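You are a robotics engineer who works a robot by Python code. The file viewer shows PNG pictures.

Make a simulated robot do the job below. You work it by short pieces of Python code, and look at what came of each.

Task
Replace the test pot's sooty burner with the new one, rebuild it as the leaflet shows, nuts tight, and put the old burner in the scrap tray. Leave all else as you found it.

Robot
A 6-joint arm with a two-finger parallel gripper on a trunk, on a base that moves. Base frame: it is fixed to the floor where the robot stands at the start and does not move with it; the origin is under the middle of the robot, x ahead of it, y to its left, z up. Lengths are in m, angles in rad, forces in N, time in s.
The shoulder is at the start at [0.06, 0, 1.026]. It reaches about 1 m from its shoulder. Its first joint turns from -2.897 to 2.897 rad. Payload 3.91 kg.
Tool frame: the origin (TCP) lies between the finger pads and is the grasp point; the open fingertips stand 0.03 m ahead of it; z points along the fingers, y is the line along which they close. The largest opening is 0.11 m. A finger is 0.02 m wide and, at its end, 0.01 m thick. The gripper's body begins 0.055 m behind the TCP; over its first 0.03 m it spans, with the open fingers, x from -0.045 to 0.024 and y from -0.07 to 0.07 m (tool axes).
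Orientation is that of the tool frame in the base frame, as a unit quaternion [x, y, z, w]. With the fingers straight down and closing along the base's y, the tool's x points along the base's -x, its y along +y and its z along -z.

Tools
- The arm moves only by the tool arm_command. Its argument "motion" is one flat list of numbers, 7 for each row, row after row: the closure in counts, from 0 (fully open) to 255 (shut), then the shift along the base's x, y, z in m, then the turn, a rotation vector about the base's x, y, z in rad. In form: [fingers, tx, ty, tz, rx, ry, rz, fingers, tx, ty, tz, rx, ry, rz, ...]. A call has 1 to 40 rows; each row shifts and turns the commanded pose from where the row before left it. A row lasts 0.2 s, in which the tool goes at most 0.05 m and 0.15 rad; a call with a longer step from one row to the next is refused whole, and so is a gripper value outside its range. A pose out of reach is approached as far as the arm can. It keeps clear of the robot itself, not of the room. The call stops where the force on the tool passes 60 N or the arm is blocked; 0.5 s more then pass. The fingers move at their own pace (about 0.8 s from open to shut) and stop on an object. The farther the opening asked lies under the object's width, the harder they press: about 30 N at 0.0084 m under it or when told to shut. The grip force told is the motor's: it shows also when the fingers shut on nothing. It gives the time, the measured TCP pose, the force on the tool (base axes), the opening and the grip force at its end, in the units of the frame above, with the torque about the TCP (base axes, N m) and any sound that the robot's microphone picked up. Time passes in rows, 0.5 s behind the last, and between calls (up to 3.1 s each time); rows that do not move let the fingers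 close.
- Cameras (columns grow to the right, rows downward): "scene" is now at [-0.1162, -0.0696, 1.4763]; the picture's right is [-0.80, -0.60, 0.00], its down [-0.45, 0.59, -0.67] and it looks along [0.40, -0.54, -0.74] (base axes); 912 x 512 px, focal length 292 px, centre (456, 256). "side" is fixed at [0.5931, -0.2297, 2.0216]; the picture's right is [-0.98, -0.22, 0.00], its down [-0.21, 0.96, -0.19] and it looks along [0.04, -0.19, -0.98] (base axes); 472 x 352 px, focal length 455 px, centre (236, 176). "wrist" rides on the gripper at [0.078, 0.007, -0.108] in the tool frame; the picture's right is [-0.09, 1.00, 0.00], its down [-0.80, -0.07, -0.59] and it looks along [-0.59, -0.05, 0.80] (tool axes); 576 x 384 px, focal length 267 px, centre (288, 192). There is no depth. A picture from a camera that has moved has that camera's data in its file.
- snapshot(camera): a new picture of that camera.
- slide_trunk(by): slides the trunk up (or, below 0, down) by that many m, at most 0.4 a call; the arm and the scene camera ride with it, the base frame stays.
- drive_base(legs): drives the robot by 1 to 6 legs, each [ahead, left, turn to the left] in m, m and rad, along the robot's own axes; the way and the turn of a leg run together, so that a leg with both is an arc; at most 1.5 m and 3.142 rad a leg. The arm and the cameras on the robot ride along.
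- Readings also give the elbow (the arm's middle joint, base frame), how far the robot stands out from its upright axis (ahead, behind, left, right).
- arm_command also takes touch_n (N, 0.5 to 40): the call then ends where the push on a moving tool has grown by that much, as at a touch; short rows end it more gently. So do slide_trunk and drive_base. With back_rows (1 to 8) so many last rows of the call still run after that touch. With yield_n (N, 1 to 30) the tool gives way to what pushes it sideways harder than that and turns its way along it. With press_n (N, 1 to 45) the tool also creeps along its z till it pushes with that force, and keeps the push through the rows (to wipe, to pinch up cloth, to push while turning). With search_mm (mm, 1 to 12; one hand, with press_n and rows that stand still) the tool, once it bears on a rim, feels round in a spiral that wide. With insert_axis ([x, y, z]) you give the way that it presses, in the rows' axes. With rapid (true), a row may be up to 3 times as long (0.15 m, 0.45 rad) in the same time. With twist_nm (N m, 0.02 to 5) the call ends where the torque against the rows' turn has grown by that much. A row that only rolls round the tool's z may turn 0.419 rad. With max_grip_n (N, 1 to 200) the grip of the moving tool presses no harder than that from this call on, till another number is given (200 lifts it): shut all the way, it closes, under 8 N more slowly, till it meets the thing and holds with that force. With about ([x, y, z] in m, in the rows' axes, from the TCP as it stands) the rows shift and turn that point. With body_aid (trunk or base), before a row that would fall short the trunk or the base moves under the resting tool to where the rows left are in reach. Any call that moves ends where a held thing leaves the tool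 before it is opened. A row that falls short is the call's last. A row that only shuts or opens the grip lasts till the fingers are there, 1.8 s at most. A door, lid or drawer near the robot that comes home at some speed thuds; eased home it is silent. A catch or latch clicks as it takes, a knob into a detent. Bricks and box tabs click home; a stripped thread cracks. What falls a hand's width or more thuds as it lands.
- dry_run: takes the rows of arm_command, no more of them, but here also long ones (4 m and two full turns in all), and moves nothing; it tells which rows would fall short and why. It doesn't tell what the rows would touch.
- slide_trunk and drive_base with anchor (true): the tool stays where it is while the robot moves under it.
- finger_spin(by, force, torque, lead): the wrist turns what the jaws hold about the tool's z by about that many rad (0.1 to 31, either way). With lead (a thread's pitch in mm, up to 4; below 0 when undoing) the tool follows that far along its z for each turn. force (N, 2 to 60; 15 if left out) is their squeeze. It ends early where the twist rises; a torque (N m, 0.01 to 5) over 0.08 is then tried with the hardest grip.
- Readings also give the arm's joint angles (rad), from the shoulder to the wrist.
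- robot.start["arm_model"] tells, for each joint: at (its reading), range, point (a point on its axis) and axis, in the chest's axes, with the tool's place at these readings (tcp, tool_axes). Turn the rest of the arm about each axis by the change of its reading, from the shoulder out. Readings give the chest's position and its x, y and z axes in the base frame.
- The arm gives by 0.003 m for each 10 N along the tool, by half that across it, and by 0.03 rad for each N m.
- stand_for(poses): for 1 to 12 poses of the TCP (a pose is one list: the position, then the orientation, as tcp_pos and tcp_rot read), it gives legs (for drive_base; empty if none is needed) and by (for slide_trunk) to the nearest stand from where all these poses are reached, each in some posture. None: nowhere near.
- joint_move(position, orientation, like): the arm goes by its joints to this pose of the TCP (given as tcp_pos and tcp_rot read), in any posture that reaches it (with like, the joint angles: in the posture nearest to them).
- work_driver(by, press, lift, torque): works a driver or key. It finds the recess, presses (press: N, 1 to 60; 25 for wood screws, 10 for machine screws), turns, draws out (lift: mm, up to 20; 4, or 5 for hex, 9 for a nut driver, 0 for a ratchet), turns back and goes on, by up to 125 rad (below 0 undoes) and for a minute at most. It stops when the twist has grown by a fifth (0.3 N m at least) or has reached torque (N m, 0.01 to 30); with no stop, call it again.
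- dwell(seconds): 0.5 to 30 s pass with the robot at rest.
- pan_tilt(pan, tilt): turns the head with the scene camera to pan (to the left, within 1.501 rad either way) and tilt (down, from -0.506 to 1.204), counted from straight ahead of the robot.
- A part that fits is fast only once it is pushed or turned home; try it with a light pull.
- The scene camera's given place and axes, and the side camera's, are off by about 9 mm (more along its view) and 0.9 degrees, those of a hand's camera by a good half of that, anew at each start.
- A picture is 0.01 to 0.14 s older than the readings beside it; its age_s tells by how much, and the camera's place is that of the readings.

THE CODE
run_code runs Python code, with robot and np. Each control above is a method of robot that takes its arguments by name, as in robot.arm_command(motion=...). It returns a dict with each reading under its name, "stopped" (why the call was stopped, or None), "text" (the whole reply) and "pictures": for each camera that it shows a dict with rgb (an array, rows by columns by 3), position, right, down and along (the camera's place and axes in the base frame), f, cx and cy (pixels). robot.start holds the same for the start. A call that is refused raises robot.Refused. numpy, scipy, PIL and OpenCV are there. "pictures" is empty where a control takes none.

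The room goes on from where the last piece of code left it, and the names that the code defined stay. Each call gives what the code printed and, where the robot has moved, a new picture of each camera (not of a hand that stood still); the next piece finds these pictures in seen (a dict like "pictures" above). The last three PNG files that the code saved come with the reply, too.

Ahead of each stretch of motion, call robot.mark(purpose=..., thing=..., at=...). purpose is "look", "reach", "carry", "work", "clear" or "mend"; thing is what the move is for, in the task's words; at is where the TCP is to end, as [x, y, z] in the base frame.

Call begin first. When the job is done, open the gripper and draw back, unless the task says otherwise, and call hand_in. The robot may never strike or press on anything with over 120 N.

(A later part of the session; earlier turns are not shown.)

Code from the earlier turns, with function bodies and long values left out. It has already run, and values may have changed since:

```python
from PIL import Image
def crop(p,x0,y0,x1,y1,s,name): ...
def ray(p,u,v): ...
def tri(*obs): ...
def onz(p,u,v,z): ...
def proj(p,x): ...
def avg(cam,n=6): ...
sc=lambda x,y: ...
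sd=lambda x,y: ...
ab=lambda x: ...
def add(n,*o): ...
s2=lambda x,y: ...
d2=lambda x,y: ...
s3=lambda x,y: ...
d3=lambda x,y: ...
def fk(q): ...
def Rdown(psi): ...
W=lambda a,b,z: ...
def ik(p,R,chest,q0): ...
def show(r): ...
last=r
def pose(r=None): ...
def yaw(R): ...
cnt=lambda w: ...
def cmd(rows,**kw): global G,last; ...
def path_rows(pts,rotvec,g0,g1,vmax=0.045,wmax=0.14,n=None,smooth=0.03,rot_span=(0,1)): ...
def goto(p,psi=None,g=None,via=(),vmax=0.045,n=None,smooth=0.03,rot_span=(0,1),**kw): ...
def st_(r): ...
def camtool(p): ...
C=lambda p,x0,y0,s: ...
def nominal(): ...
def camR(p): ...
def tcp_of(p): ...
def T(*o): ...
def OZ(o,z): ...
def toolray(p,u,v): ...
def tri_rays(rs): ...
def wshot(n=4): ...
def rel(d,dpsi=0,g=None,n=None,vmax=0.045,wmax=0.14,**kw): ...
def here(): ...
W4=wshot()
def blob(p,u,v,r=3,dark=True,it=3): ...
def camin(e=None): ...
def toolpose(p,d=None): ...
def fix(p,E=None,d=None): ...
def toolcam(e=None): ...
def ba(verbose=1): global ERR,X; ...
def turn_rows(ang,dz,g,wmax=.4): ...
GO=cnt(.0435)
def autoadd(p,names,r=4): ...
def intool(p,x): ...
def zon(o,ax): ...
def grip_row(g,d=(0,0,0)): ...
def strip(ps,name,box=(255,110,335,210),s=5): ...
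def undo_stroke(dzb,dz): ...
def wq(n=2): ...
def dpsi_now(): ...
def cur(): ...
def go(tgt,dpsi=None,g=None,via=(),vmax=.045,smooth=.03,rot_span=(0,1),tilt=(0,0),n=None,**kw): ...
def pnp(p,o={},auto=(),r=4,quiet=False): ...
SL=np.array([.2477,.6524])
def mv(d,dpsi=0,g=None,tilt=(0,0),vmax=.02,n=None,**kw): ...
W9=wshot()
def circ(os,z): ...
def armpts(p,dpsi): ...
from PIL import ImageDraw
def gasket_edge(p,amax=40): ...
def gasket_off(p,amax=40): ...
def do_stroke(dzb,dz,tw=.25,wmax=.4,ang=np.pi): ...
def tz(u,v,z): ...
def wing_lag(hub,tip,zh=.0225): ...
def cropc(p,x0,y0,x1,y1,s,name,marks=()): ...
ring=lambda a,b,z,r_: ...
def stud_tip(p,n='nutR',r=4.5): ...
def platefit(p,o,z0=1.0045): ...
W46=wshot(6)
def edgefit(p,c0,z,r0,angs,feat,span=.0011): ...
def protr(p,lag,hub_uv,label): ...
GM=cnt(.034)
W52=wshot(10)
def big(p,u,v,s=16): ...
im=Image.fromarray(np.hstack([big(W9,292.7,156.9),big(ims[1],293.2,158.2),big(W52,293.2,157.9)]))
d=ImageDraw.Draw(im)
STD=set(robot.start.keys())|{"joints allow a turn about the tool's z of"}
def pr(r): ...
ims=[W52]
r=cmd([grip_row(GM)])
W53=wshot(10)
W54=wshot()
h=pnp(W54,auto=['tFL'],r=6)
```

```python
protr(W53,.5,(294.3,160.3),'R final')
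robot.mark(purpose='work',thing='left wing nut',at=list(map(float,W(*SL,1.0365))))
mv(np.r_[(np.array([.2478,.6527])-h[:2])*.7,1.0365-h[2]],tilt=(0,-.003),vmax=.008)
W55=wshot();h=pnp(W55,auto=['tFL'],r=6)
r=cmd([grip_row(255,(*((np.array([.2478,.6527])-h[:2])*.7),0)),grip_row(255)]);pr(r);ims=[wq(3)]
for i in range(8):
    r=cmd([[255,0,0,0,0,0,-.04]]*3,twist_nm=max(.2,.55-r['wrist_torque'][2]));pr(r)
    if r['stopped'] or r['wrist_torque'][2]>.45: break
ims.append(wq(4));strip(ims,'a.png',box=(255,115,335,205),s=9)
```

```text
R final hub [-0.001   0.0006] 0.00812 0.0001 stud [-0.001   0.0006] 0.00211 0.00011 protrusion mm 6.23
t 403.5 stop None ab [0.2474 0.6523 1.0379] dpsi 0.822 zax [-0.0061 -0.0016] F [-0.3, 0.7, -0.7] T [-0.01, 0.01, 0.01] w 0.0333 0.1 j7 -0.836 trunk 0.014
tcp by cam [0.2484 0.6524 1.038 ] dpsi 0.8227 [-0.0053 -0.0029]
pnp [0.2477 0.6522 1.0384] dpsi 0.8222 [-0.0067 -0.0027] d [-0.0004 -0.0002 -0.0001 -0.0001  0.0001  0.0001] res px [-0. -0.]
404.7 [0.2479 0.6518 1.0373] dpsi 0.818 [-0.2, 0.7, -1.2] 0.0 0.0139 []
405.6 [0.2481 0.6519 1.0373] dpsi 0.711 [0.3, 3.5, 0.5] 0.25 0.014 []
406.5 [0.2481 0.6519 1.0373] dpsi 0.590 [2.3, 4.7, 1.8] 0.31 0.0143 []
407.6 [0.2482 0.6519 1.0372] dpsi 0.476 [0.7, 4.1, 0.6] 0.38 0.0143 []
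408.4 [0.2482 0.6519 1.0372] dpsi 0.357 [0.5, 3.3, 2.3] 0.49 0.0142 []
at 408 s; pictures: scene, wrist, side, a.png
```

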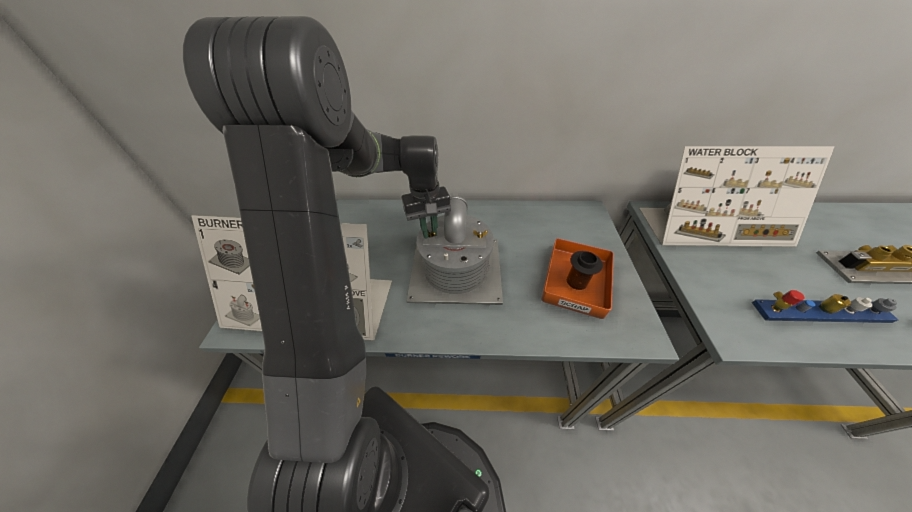

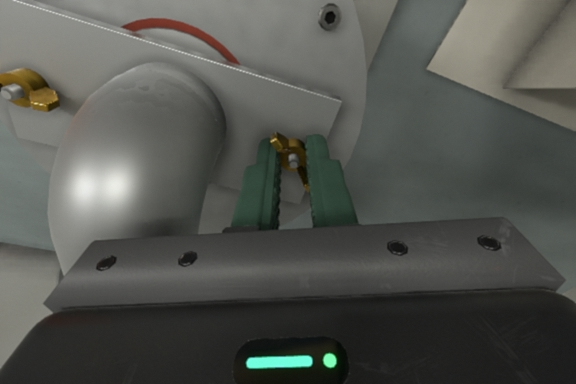

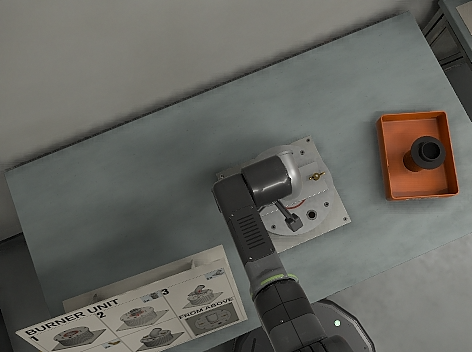

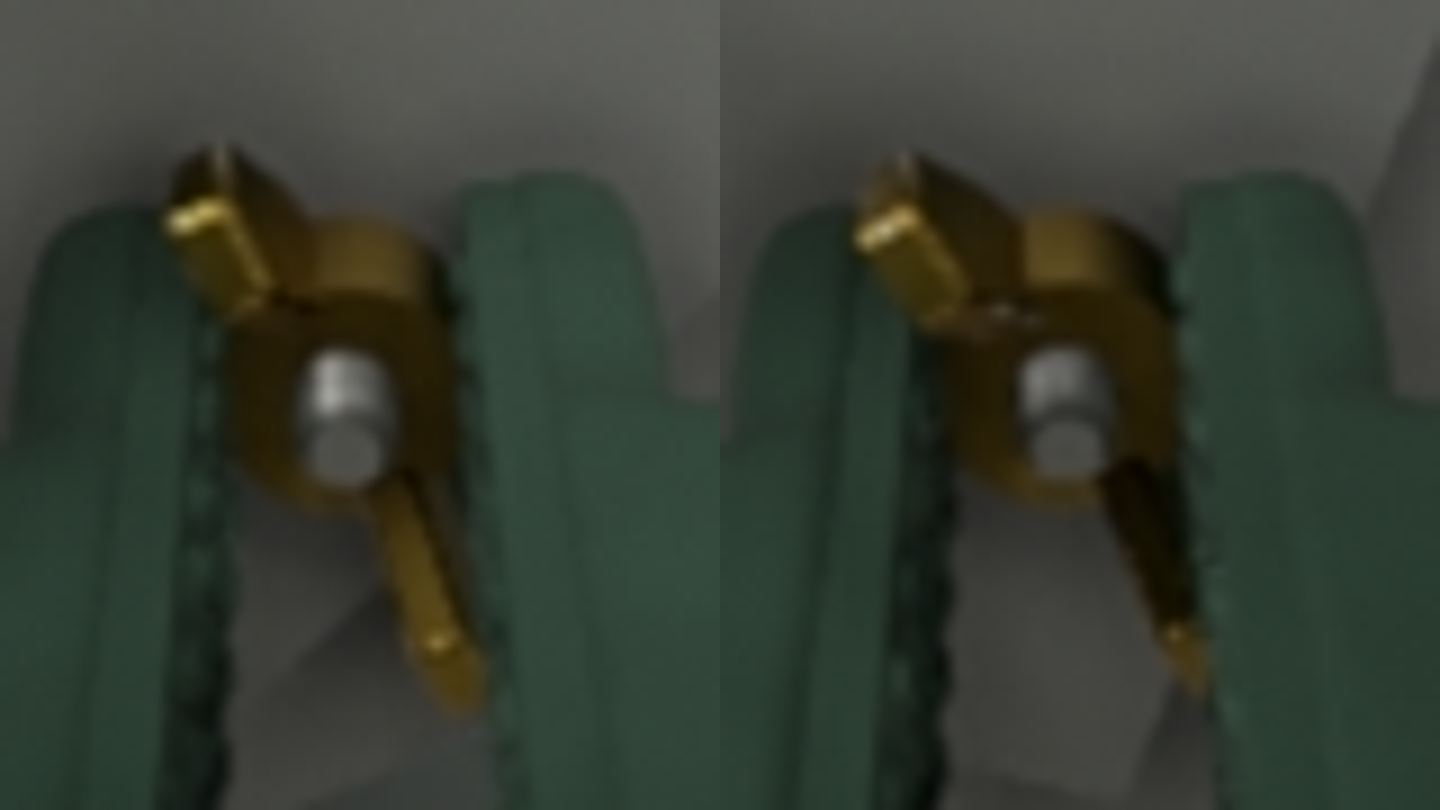

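```python
robot.mark(purpose='mend',thing='left wing nut',at=list(map(float,W(*SL,1.0372))))
r=cmd(turn_rows(2.45,.0003,255,.15),twist_nm=1.3);pr(r);ims=[wq(4)]
strip(ims,'a.png',box=(255,115,335,205),s=9)
```

```text
412.3 [0.2482 0.6537 1.0367] dpsi 2.797 [4.3, 1.0, 1.7] -0.03 0.0144 []
at 412 s; pictures: scene, wrist, side, a.png
```

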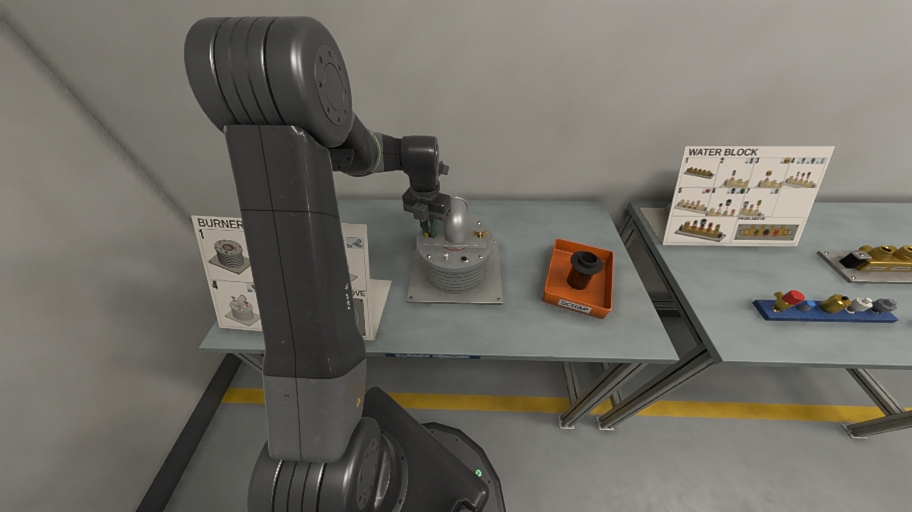

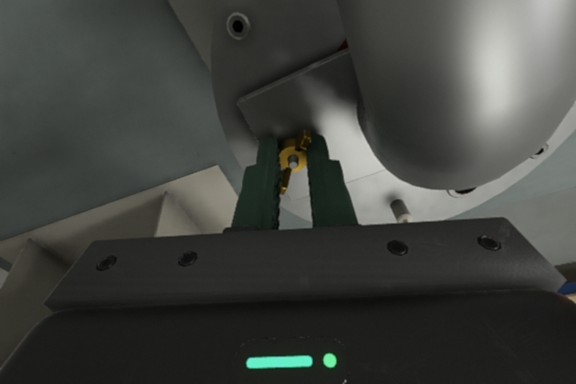

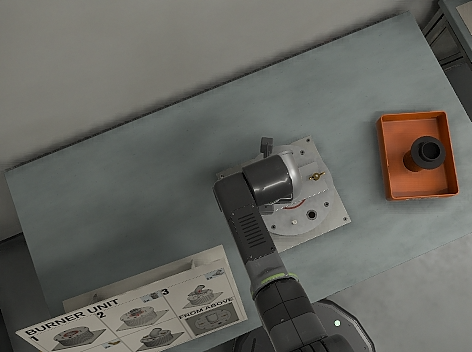

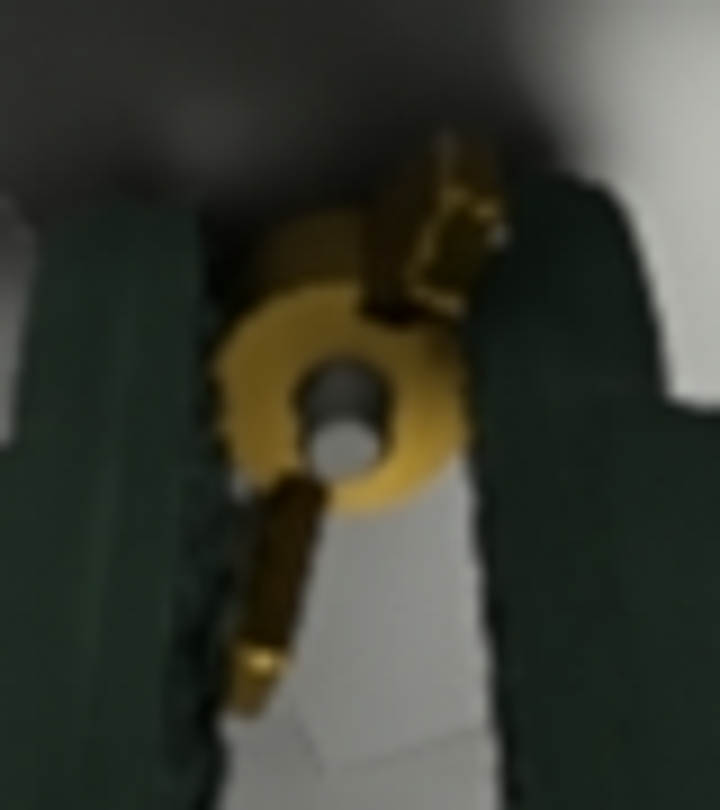

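```python
robot.mark(purpose='work',thing='left wing nut',at=list(map(float,W(*SL,1.0368))))
g_=cnt(.026)
r=cmd([grip_row(g_)]+turn_rows(-.8,0,g_)+[grip_row(255)]);pr(r);ims=[wq(3)]
r=cmd(turn_rows(-.65,-.0001,255,.15),twist_nm=.4);pr(r)
for i in range(5):
    if r['stopped'] or r['wrist_torque'][2]>.4: break
    r=cmd([[255,0,0,0,0,0,-.05]]*3,twist_nm=.45);pr(r)
ims.append(wq(4));strip(ims,'a.png',box=(255,115,335,205),s=9)
```

```text
414.4 [0.2465 0.6534 1.0353] dpsi 1.989 [-0.3, -0.1, 0.9] -0.04 0.0144 []
416.1 [0.2459 0.6525 1.0352] dpsi 1.340 [-1.6, 1.9, 0.0] 0.09 0.0143 []
417.0 [0.2461 0.6521 1.0352] dpsi 1.195 [0.0, 0.7, -2.6] 0.15 0.0143 []
417.8 [0.2462 0.652  1.0352] dpsi 1.048 [-1.5, 3.8, -2.5] 0.15 0.0143 []
418.8 [0.2472 0.651  1.0357] dpsi 0.898 [-0.9, 3.3, -3.6] 0.2 0.0143 []
419.8 [0.2474 0.6509 1.0357] dpsi 0.750 [-2.0, 2.5, -2.7] 0.19 0.0144 []
420.7 [0.2476 0.651  1.0357] dpsi 0.602 [-1.0, 2.9, 1.1] 0.33 0.0145 []
at 421 s; pictures: scene, wrist, side, a.png
```

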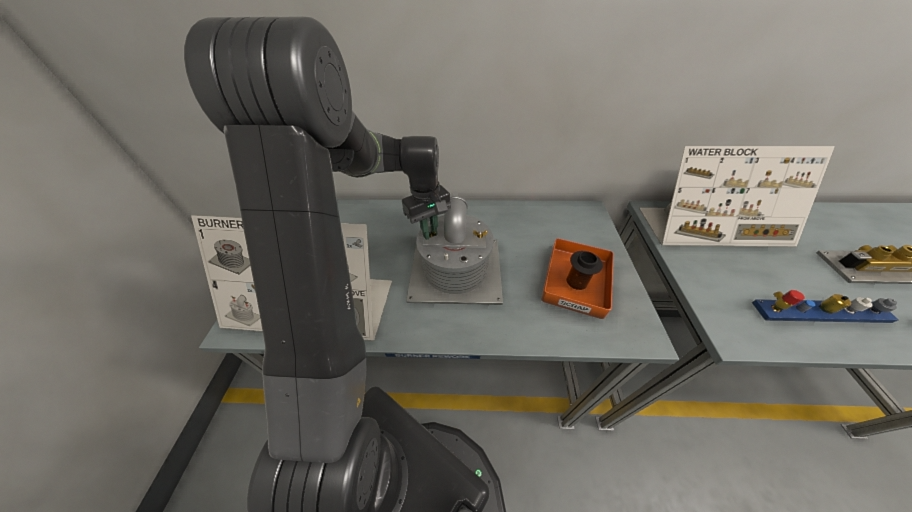

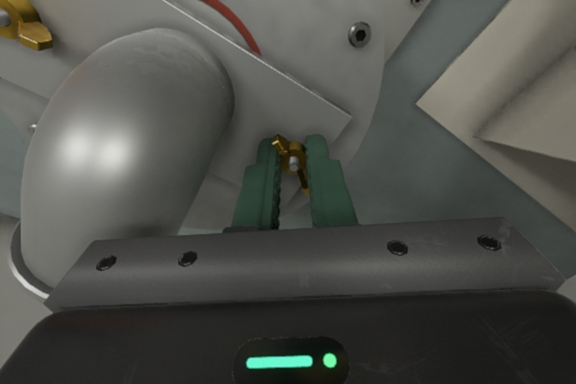

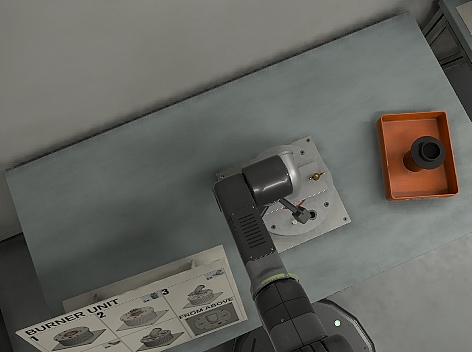

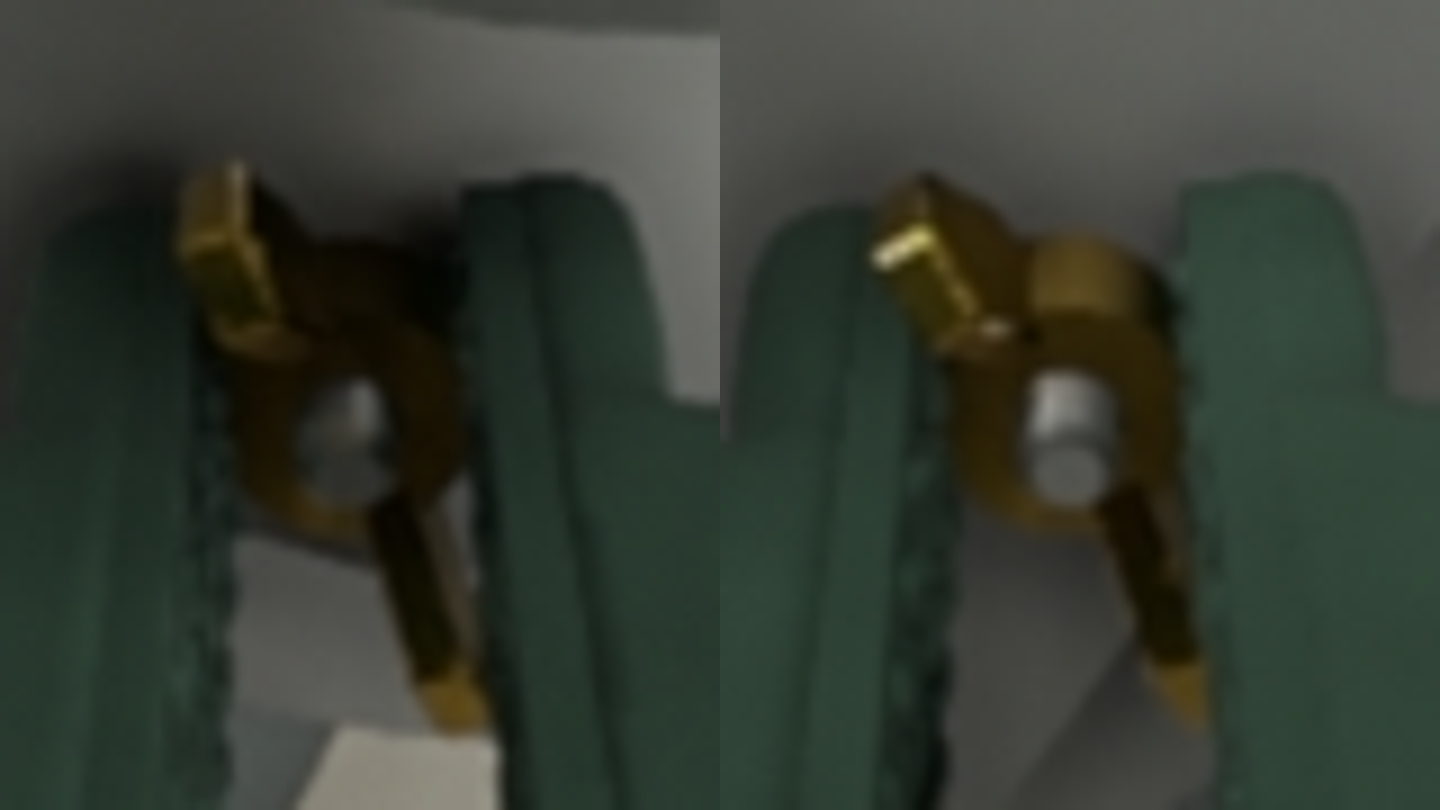

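```python
robot.mark(purpose='mend',thing='left wing nut',at=list(map(float,W(*SL,1.054))))
r=cmd([grip_row(GO),grip_row(GO,(.0004,.0008,.0004))]);pr(r)
W56=wshot(8);h=pnp(W56,auto=['tFL'],r=6);crop(W56,240,110,350,210,8,'a.png');print((proj(fix(W56),X['nutL'])-[240,110])*8)
```

```text
421.7 [0.247  0.6527 1.0365] dpsi 0.592 [0.4, 0.8, -0.1] 0.01 0.0431 []
tcp by cam [0.2473 0.6518 1.036 ] dpsi 0.5933 [-0.0049 -0.0037]
pnp [0.2465 0.6531 1.0363] dpsi 0.5929 [-0.0061 -0.0034] d [ 0.0003 -0.0015 -0.0002 -0.0003 -0.0001  0.0002] res px [-0.1  0. ]
[449.2145 439.2696]
at 422 s; pictures: scene, wrist, side, a.png
```

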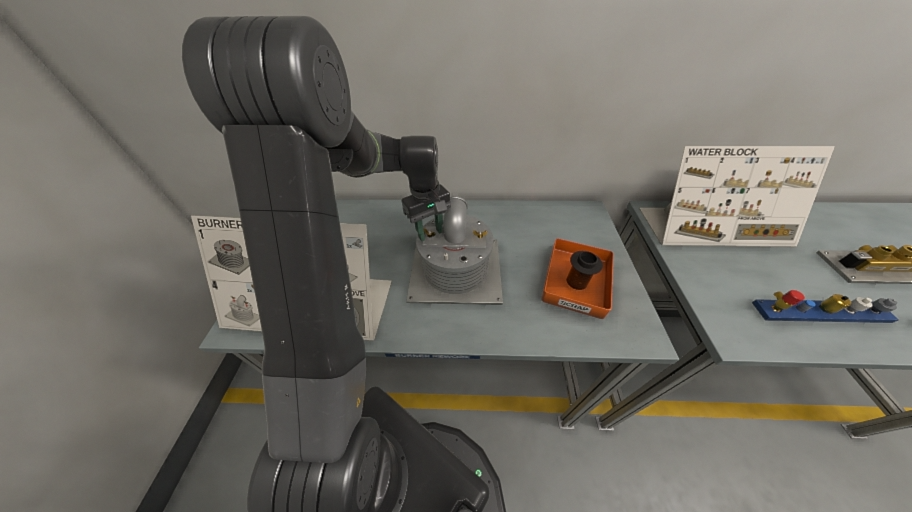

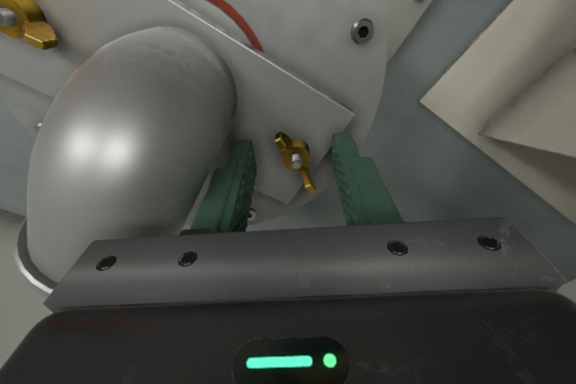

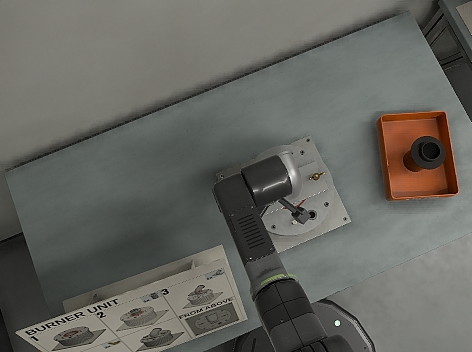

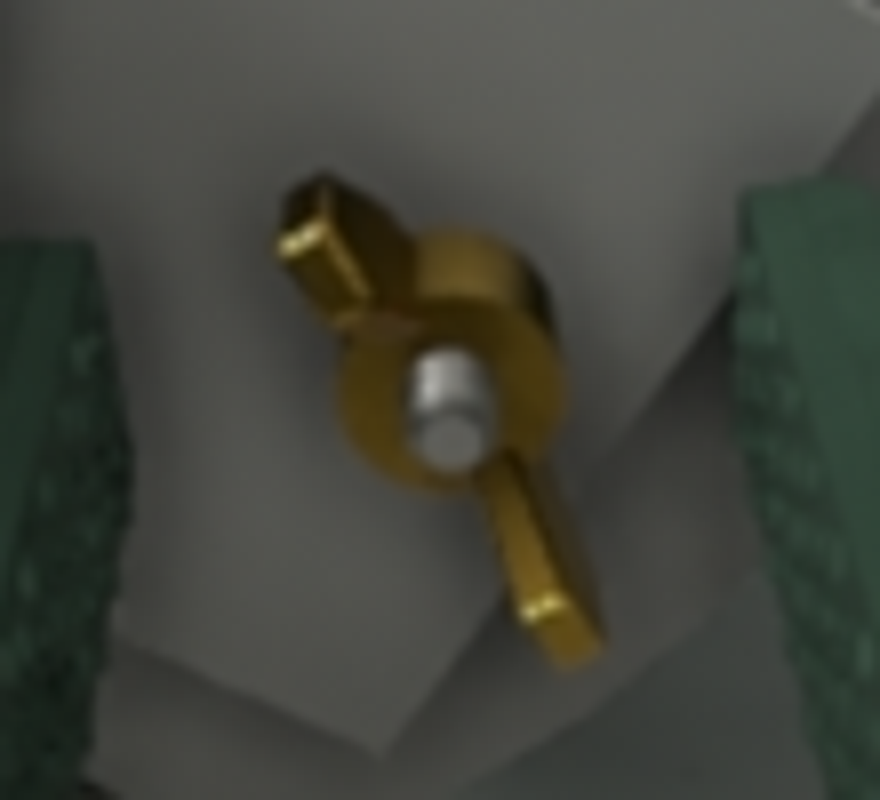

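```python
print(wing_lag((240+451/8,110+395/8),(240+563/8,110+635/8),.0225))
r=cmd([grip_row(GO,(.0011,-.0006,0))]+turn_rows(-2.24,0,GO));pr(r);W57=wshot(10)
r=cmd([grip_row(255)]);pr(r)
r=cmd([[255,0,0,0,0,0,.1],[255,0,0,0,0,0,.15],[255,0,0,0,0,0,.2]]+turn_rows(3.63-.45,.0006,255));pr(r);ims=[wq()];Lc=7
def undo_stroke(dzb,dz):
    r=cmd([grip_row(GO)]+turn_rows(-np.pi,dzb,GO)+[grip_row(255)]+turn_rows(np.pi,dz,255));pr(r);return r
while Lc>4 and not r['stopped'] and r['grip_width']<.016:
    r=undo_stroke(0,.0005);ims.append(wq());Lc-=1
print(Lc);strip([W4,W57]+ims,'a.png',box=(265,115,325,205),s=5)
```

```text
(array([-0.0002,  0.0018,  0.0225]), array([-0.0137,  0.0085,  0.012 ]), np.float64(0.014993489434164878), np.float64(0.4599542743157919))
423.7 [0.2485 0.6546 1.037 ] dpsi -1.653 [-0.4, 0.5, -0.7] 0.01 0.0431 []
tcp by cam [0.2478 0.6542 1.0371] dpsi -1.6533 [-0.0059  0.0057]
424.9 [0.2478 0.6522 1.0366] dpsi -1.649 [1.1, 4.2, 0.5] 0.0 0.0141 ['mean force: [-0.59, 1.63, 0.2]']
427.8 [0.2481 0.6529 1.0369] dpsi 1.988 [-3.1, 1.7, -0.1] -0.02 0.0141 []
433.4 [0.2484 0.6523 1.039 ] dpsi 1.980 [-2.8, -1.5, 2.6] -0.02 0.014 []
439.2 [0.2495 0.6514 1.0393] dpsi 1.989 [-0.6, 2.7, 0.3] -0.05 0.014 []
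444.8 [0.2493 0.6514 1.0397] dpsi 1.987 [1.2, -1.5, 0.2] -0.04 0.014 []
4
at 445 s; pictures: scene, wrist, side, a.png
```

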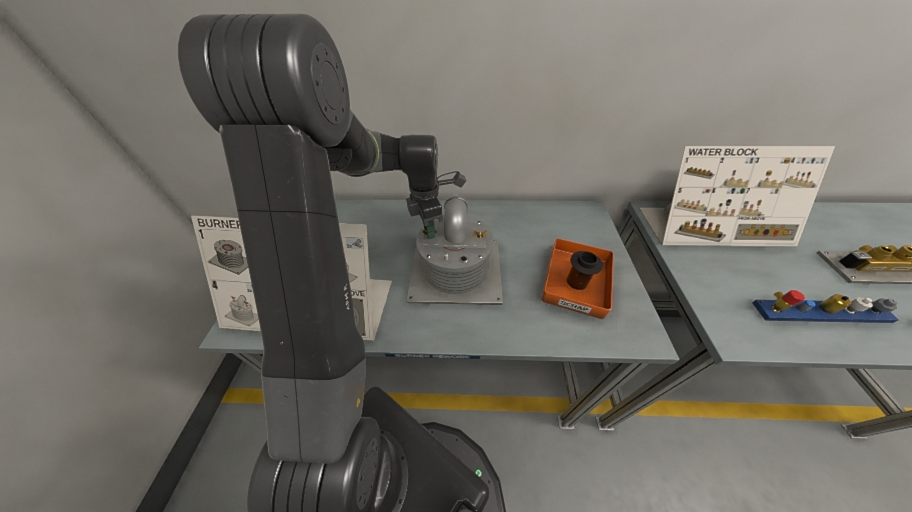

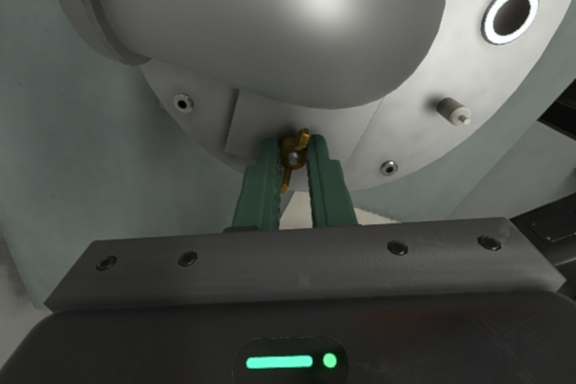

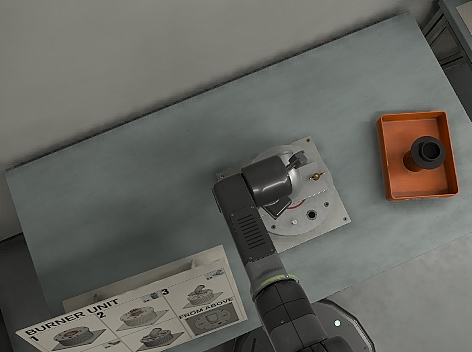

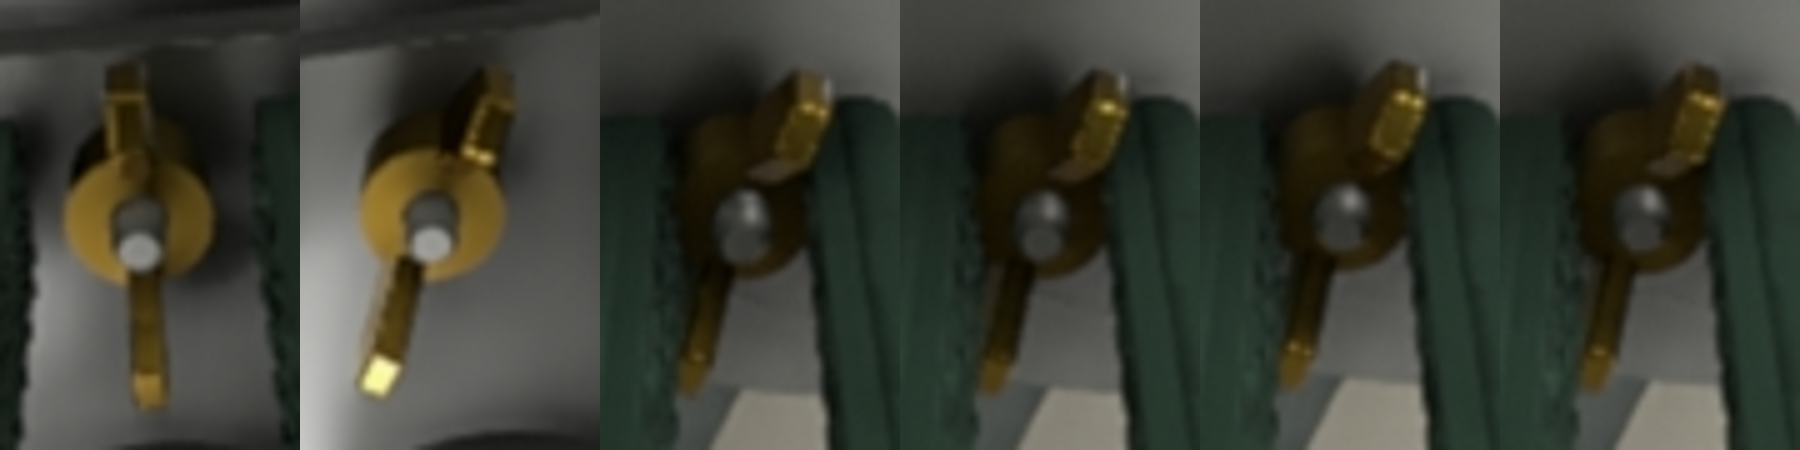

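```python
protr(W57,-.41,(291.4,157.6),'L 8pi+.5')
ims=ims[-1:];first=True
while Lc>-1:
    r=undo_stroke(-.001 if first else -.0018,.0023);first=False;ims.append(wq(3));Lc-=1
    if r['stopped'] or r['grip_width']>.016 or r['ft_force'][2]>-1.5: break
print(Lc);strip(ims,'a.png',box=(265,115,325,205),s=5)
```

```text
L 8pi+.5 hub [ 0.0008 -0.0009] 0.00798 0.00014 stud [ 0.0007 -0.001 ] 0.00208 0.00011 protrusion mm 6.37
450.5 [0.2493 0.6517 1.0396] dpsi 1.988 [-6.0, -1.8, -2.5] -0.05 0.014 []
456.9 [0.2485 0.6507 1.0406] dpsi 1.982 [-2.7, 0.1, -5.5] 0.02 0.014 []
463.1 [0.2482 0.6521 1.0401] dpsi 1.980 [-2.7, -0.6, -6.7] -0.05 0.014 []
469.2 [0.2466 0.6521 1.0434] dpsi 1.980 [-1.3, -1.4, 0.2] -0.02 0.014 []
0
at 469 s; pictures: scene, wrist, side, a.png
```

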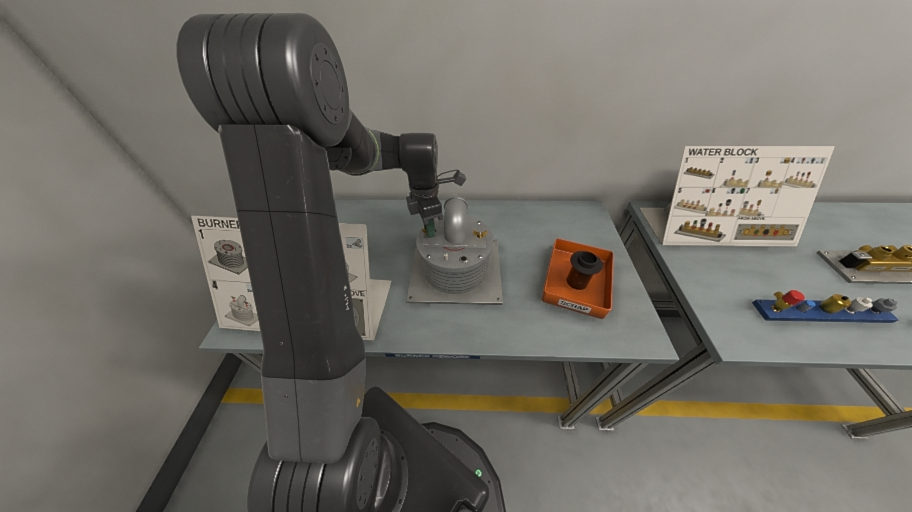

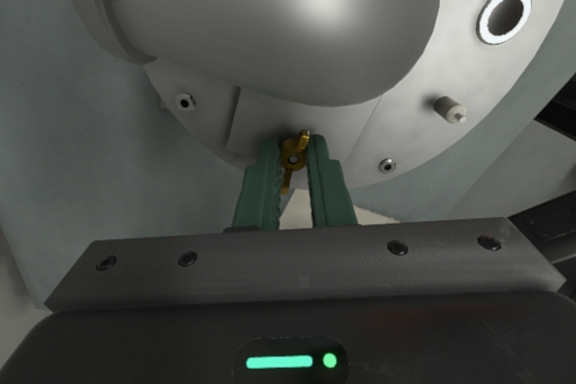

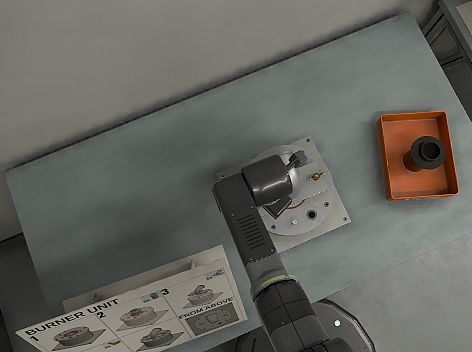

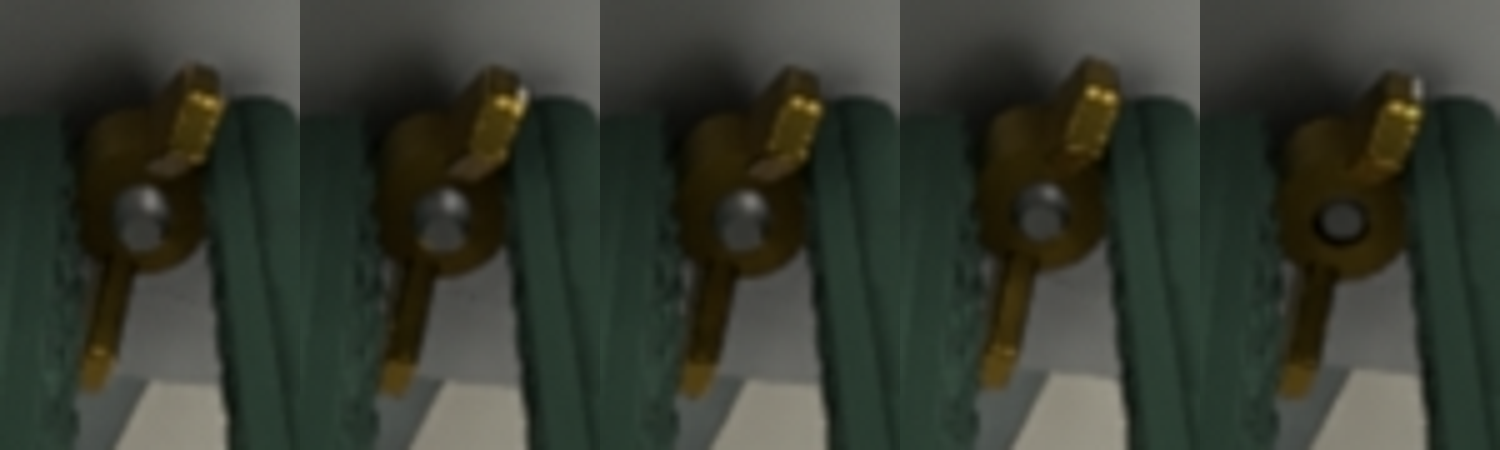

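```python
r=cmd([grip_row(255,(0,0,-.002)),grip_row(GO)]+turn_rows(-np.pi-.79,-.0002,GO)+[grip_row(255)]+turn_rows(np.pi,.0025,255));pr(r)
W58=wshot(6);print([ (n,proj(fix(W58),X[n])) for n in ('tFL','tBL')]);h_on=pnp(W58,auto=['tFL','tBL'],r=4.5)
if r['ft_force'][2]>-2.5:
    r=cmd([[255,0,0,.002,0,0,0]]*6,touch_n=6);pr(r)
W59=wshot(6);h=pnp(W59,auto=['tFL','tBL'],r=4.5)
strip([W58,W59],'a.png',box=(260,105,330,205),s=8)
```

```text
475.4 [0.2468 0.6522 1.043 ] dpsi 1.191 [-3.2, 2.3, -0.3] -0.02 0.014 []
tcp by cam [0.2474 0.6532 1.0425] dpsi 1.1940 [-0.004   0.0022]
[('tFL', array([401.0469,  88.7337])), ('tBL', array([206.0267, 178.0226]))]
pnp [0.2478 0.653  1.0427] dpsi 1.1924 [-0.0057  0.0026] d [ 0.0003  0.0006 -0.0002  0.0006  0.0002 -0.001 ] res px [ 0.   0.1 -0.  -0.1]
477.0 [0.2484 0.6531 1.0555] dpsi 1.195 [0.3, -0.1, -0.2] -0.02 0.014 []
tcp by cam [0.2484 0.6523 1.0555] dpsi 1.1952 [ 0.0001 -0.0028]
pnp [0.2483 0.6532 1.0557] dpsi 1.1943 [-0.0013 -0.003 ] d [ 0.0006 -0.0006 -0.0003 -0.     -0.0001 -0.0004] res px [-0.   0.1 -0.  -0. ]
at 477 s; pictures: scene, wrist, side, a.png
```

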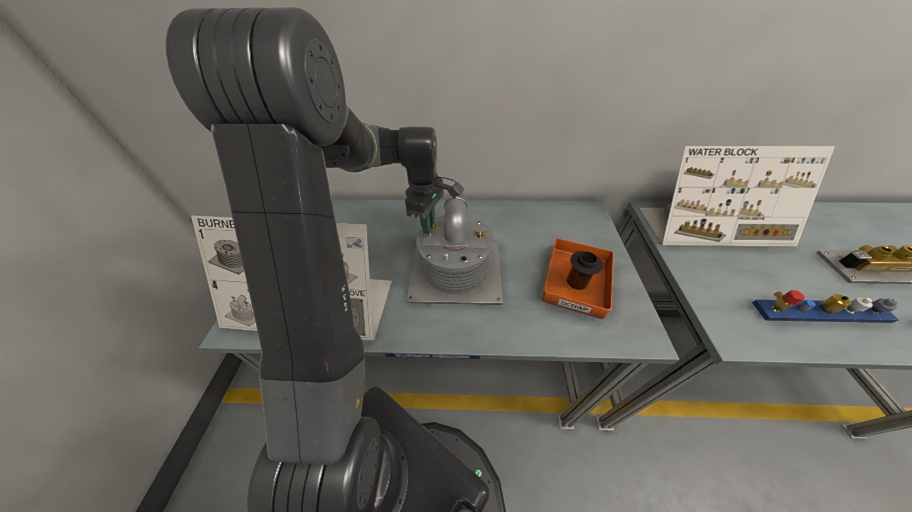

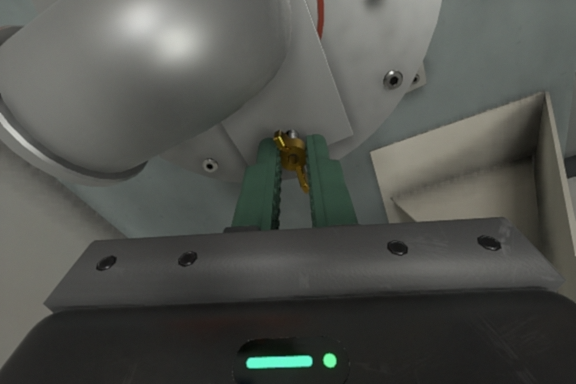

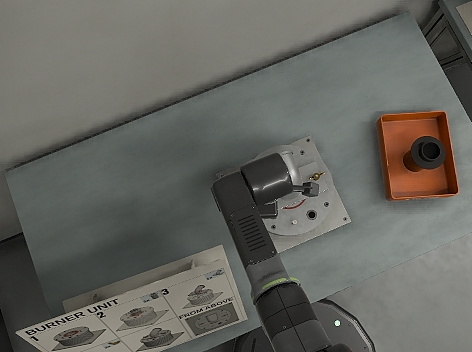

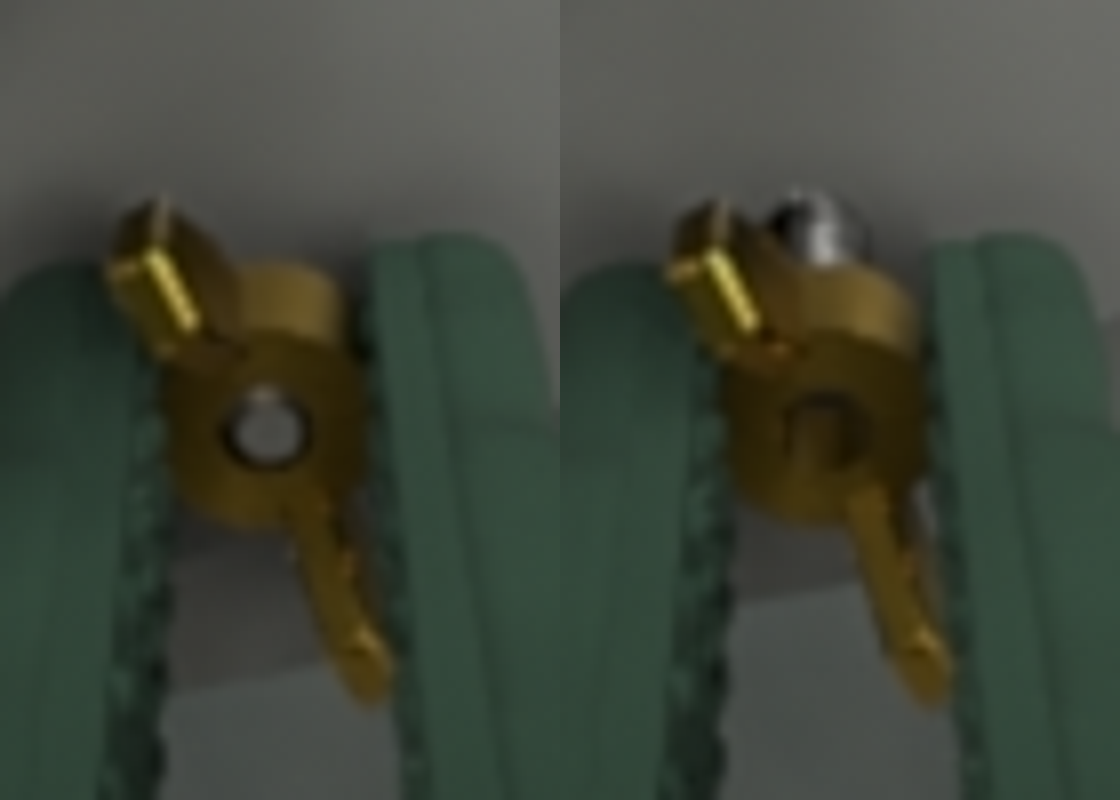

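```python
robot.mark(purpose='mend',thing='left wing nut',at=list(map(float,W(*SL,1.0405))))
r=cmd([grip_row(255,(-.0004,-.0004,-.001))]*2+[grip_row(255,(0,0,-.001))]);pr(r)
W60=wshot(4);h=pnp(W60,auto=['tFL','tBL'],r=4.5);e=np.array([.2477,.6528])-h[:2];print(e)
if np.linalg.norm(e)<.0009:
    r=cmd([grip_row(255,(*(e*.7),-.001))]+[grip_row(255,(0,0,-.001))]*17,touch_n=7);pr(r)
    W61=wshot(6);h=pnp(W61,auto=['tFL','tBL'],r=4.5);strip([W60,W61,W46],'a.png',box=(260,105,330,205),s=8)
```

```text
478.0 [0.2481 0.6525 1.052 ] dpsi 1.195 [1.1, -0.7, 0.3] 0.0 0.014 []
tcp by cam [0.2491 0.6525 1.0524] dpsi 1.1945 [ 0.0011 -0.0038]
pnp [0.2485 0.6525 1.0523] dpsi 1.1939 [-0.0005 -0.0039] d [-0.0004 -0.0001 -0.0005  0.0001  0.0001 -0.0001] res px [-0.  0.  0. -0.]
[-0.0008  0.0003]
481.6 [0.2468 0.6526 1.0419] dpsi 1.195 [1.4, 1.1, -0.7] 0.02 0.014 ["stopped in row 16: the force on the tool changed by as much as was asked; the commanded pose now lies on the row's line, as far along as the tool got"]
tcp by cam [0.2485 0.6522 1.0413] dpsi 1.1948 [ 0.0007 -0.0039]
pnp [0.2475 0.6524 1.0414] dpsi 1.1937 [-0.001 -0.004] d [-0.0007 -0.0005 -0.0004  0.0001  0.0003 -0.0006] res px [ 0.   0.  -0.  -0.1]
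at 482 s; pictures: scene, wrist, side, a.png
```

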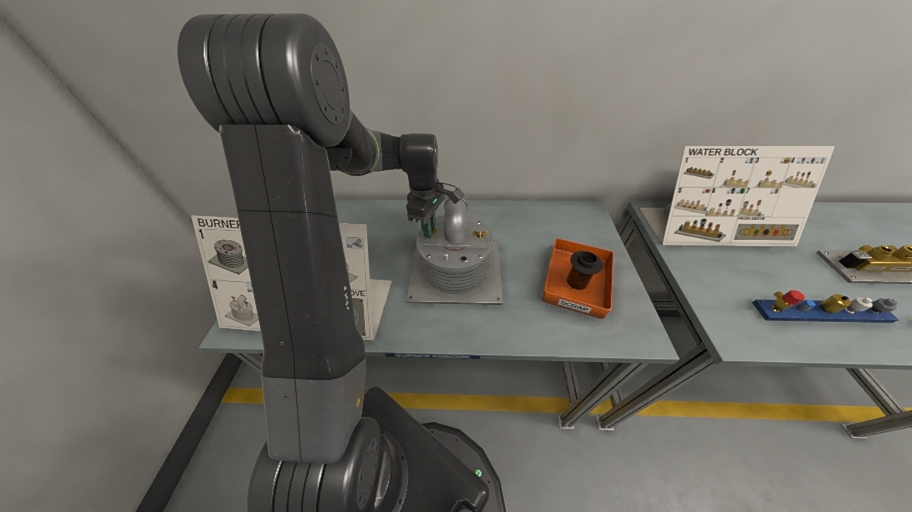

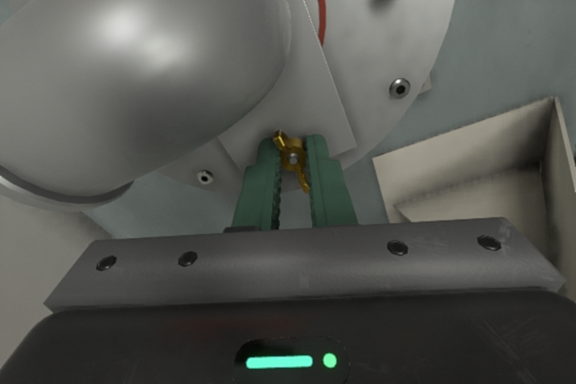

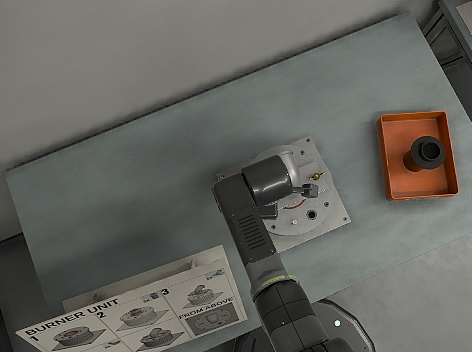

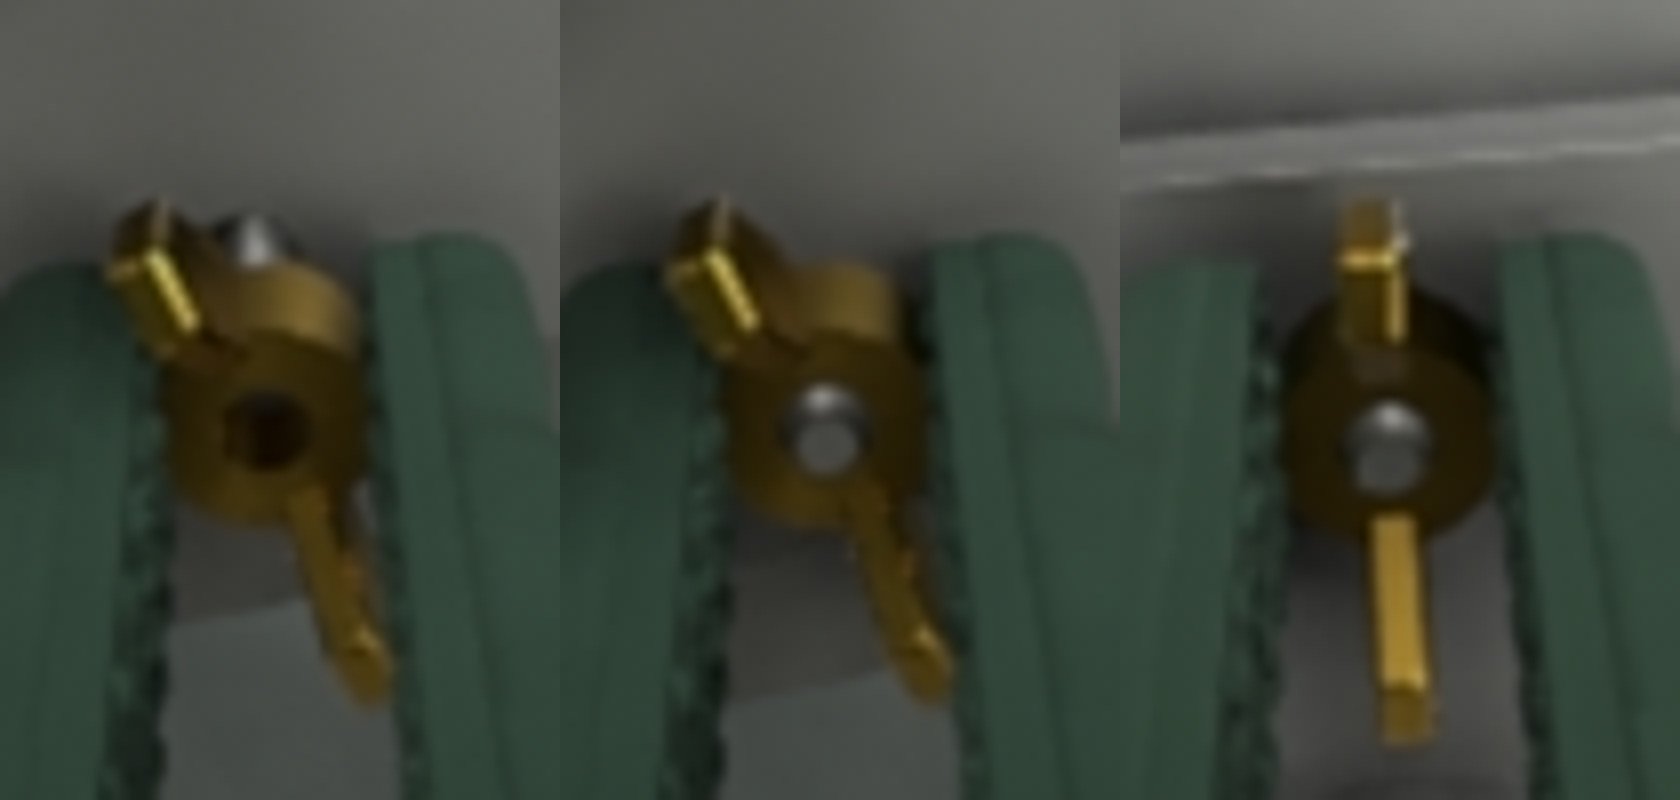

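```python
print(dpsi_now())
```

```text
1.1947432911252056
at 482 s; pictures: none, as the robot has not moved
```

```python
robot.mark(purpose='work',thing='left wing nut',at=list(map(float,W(*SL,1.0365))))
r=cmd([grip_row(255,(0,0,-.0013))]+turn_rows(-np.pi,-.0005,255,.3),twist_nm=.25);pr(r)
if not r['stopped']:
    r=do_stroke(.001,-.0008)
```

```text
484.6 [0.2483 0.6523 1.0399] dpsi -1.949 [2.6, 2.0, 2.8] 0.05 0.014 []
491.3 [0.2489 0.6531 1.0403] dpsi -1.953 [3.9, 3.9, 0.7] 0.0 0.014 []
at 491 s; pictures: scene, wrist, side
```

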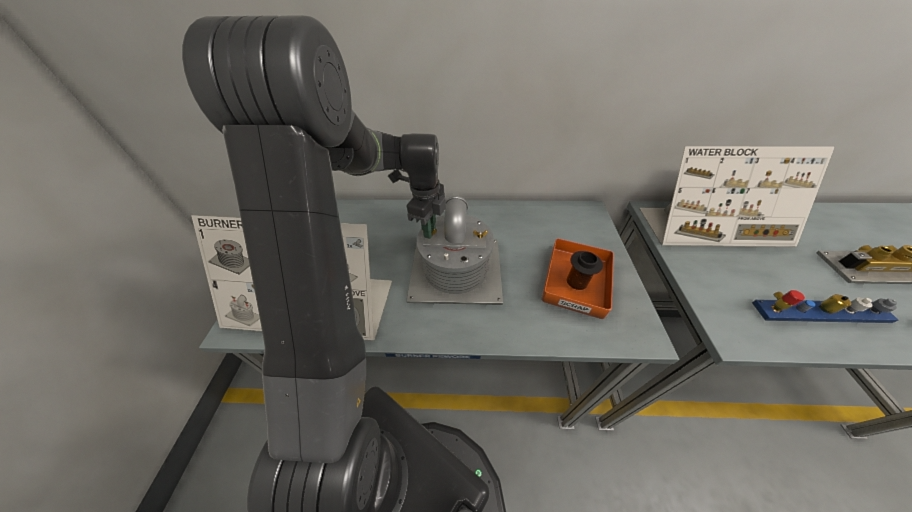

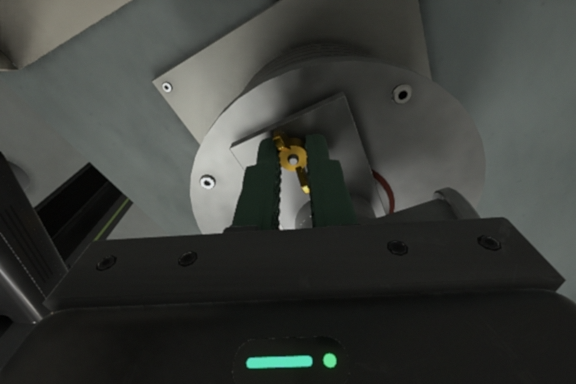

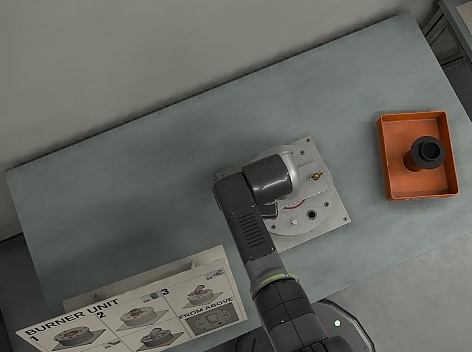

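```python
def stroke_c(dzb,dz,tw=.2,wmax=.4,ang=np.pi,d=(0,0)):
    r=cmd([grip_row(GO,(d[0],d[1],0))]+turn_rows(np.pi,dzb,GO)+[grip_row(255)])
    if r['stopped'] or r['grip_width']>.016: pr(r);return r
    pr(r)
    r=cmd(turn_rows(-ang,dz,255,wmax),twist_nm=tw);pr(r);return r
L=2
for i in range(5):
    p=ab(pose(last)[0]); d=np.clip((np.array([.2479,.6525])-p[:2])*.7,-.001,.001)
    r=stroke_c(.0001,-.0006,tw=.2,d=d)
    if r['stopped'] or r['grip_width']>.016 or abs(dpsi_now()+1.95)>.1: print('halt',r['stopped']);break
    L+=1
print(L)
```

```text
495.6 [0.2462 0.6521 1.0396] dpsi 1.195 [-0.8, 0.7, -0.4] 0.0 0.014 []
497.9 [0.2503 0.6539 1.0383] dpsi -1.953 [6.6, 3.0, 0.1] 0.03 0.014 []
501.1 [0.2457 0.6507 1.04  ] dpsi 1.197 [0.8, -2.1, 1.3] 0.0 0.014 []
503.3 [0.2497 0.6532 1.0397] dpsi -1.953 [10.9, 0.7, 4.4] 0.05 0.014 []
506.7 [0.2452 0.6505 1.0393] dpsi 1.193 [1.8, -1.9, 0.4] 0.04 0.0141 []
509.3 [0.2507 0.6523 1.0387] dpsi -1.949 [19.7, 0.9, -0.1] 0.04 0.0141 []
513.6 [0.2438 0.6513 1.0384] dpsi 1.199 [0.8, 3.0, 0.5] -0.01 0.014 []
515.8 [0.2507 0.6532 1.0365] dpsi -1.939 [16.6, 5.8, 2.3] 0.02 0.014 []
519.0 [0.2436 0.6504 1.0375] dpsi 1.201 [0.1, 0.2, 1.6] 0.0 0.0141 []
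521.6 [0.2478 0.6522 1.0371] dpsi -1.949 [15.5, 5.3, -0.7] 0.01 0.0141 []
7
at 522 s; pictures: scene, wrist, side
```

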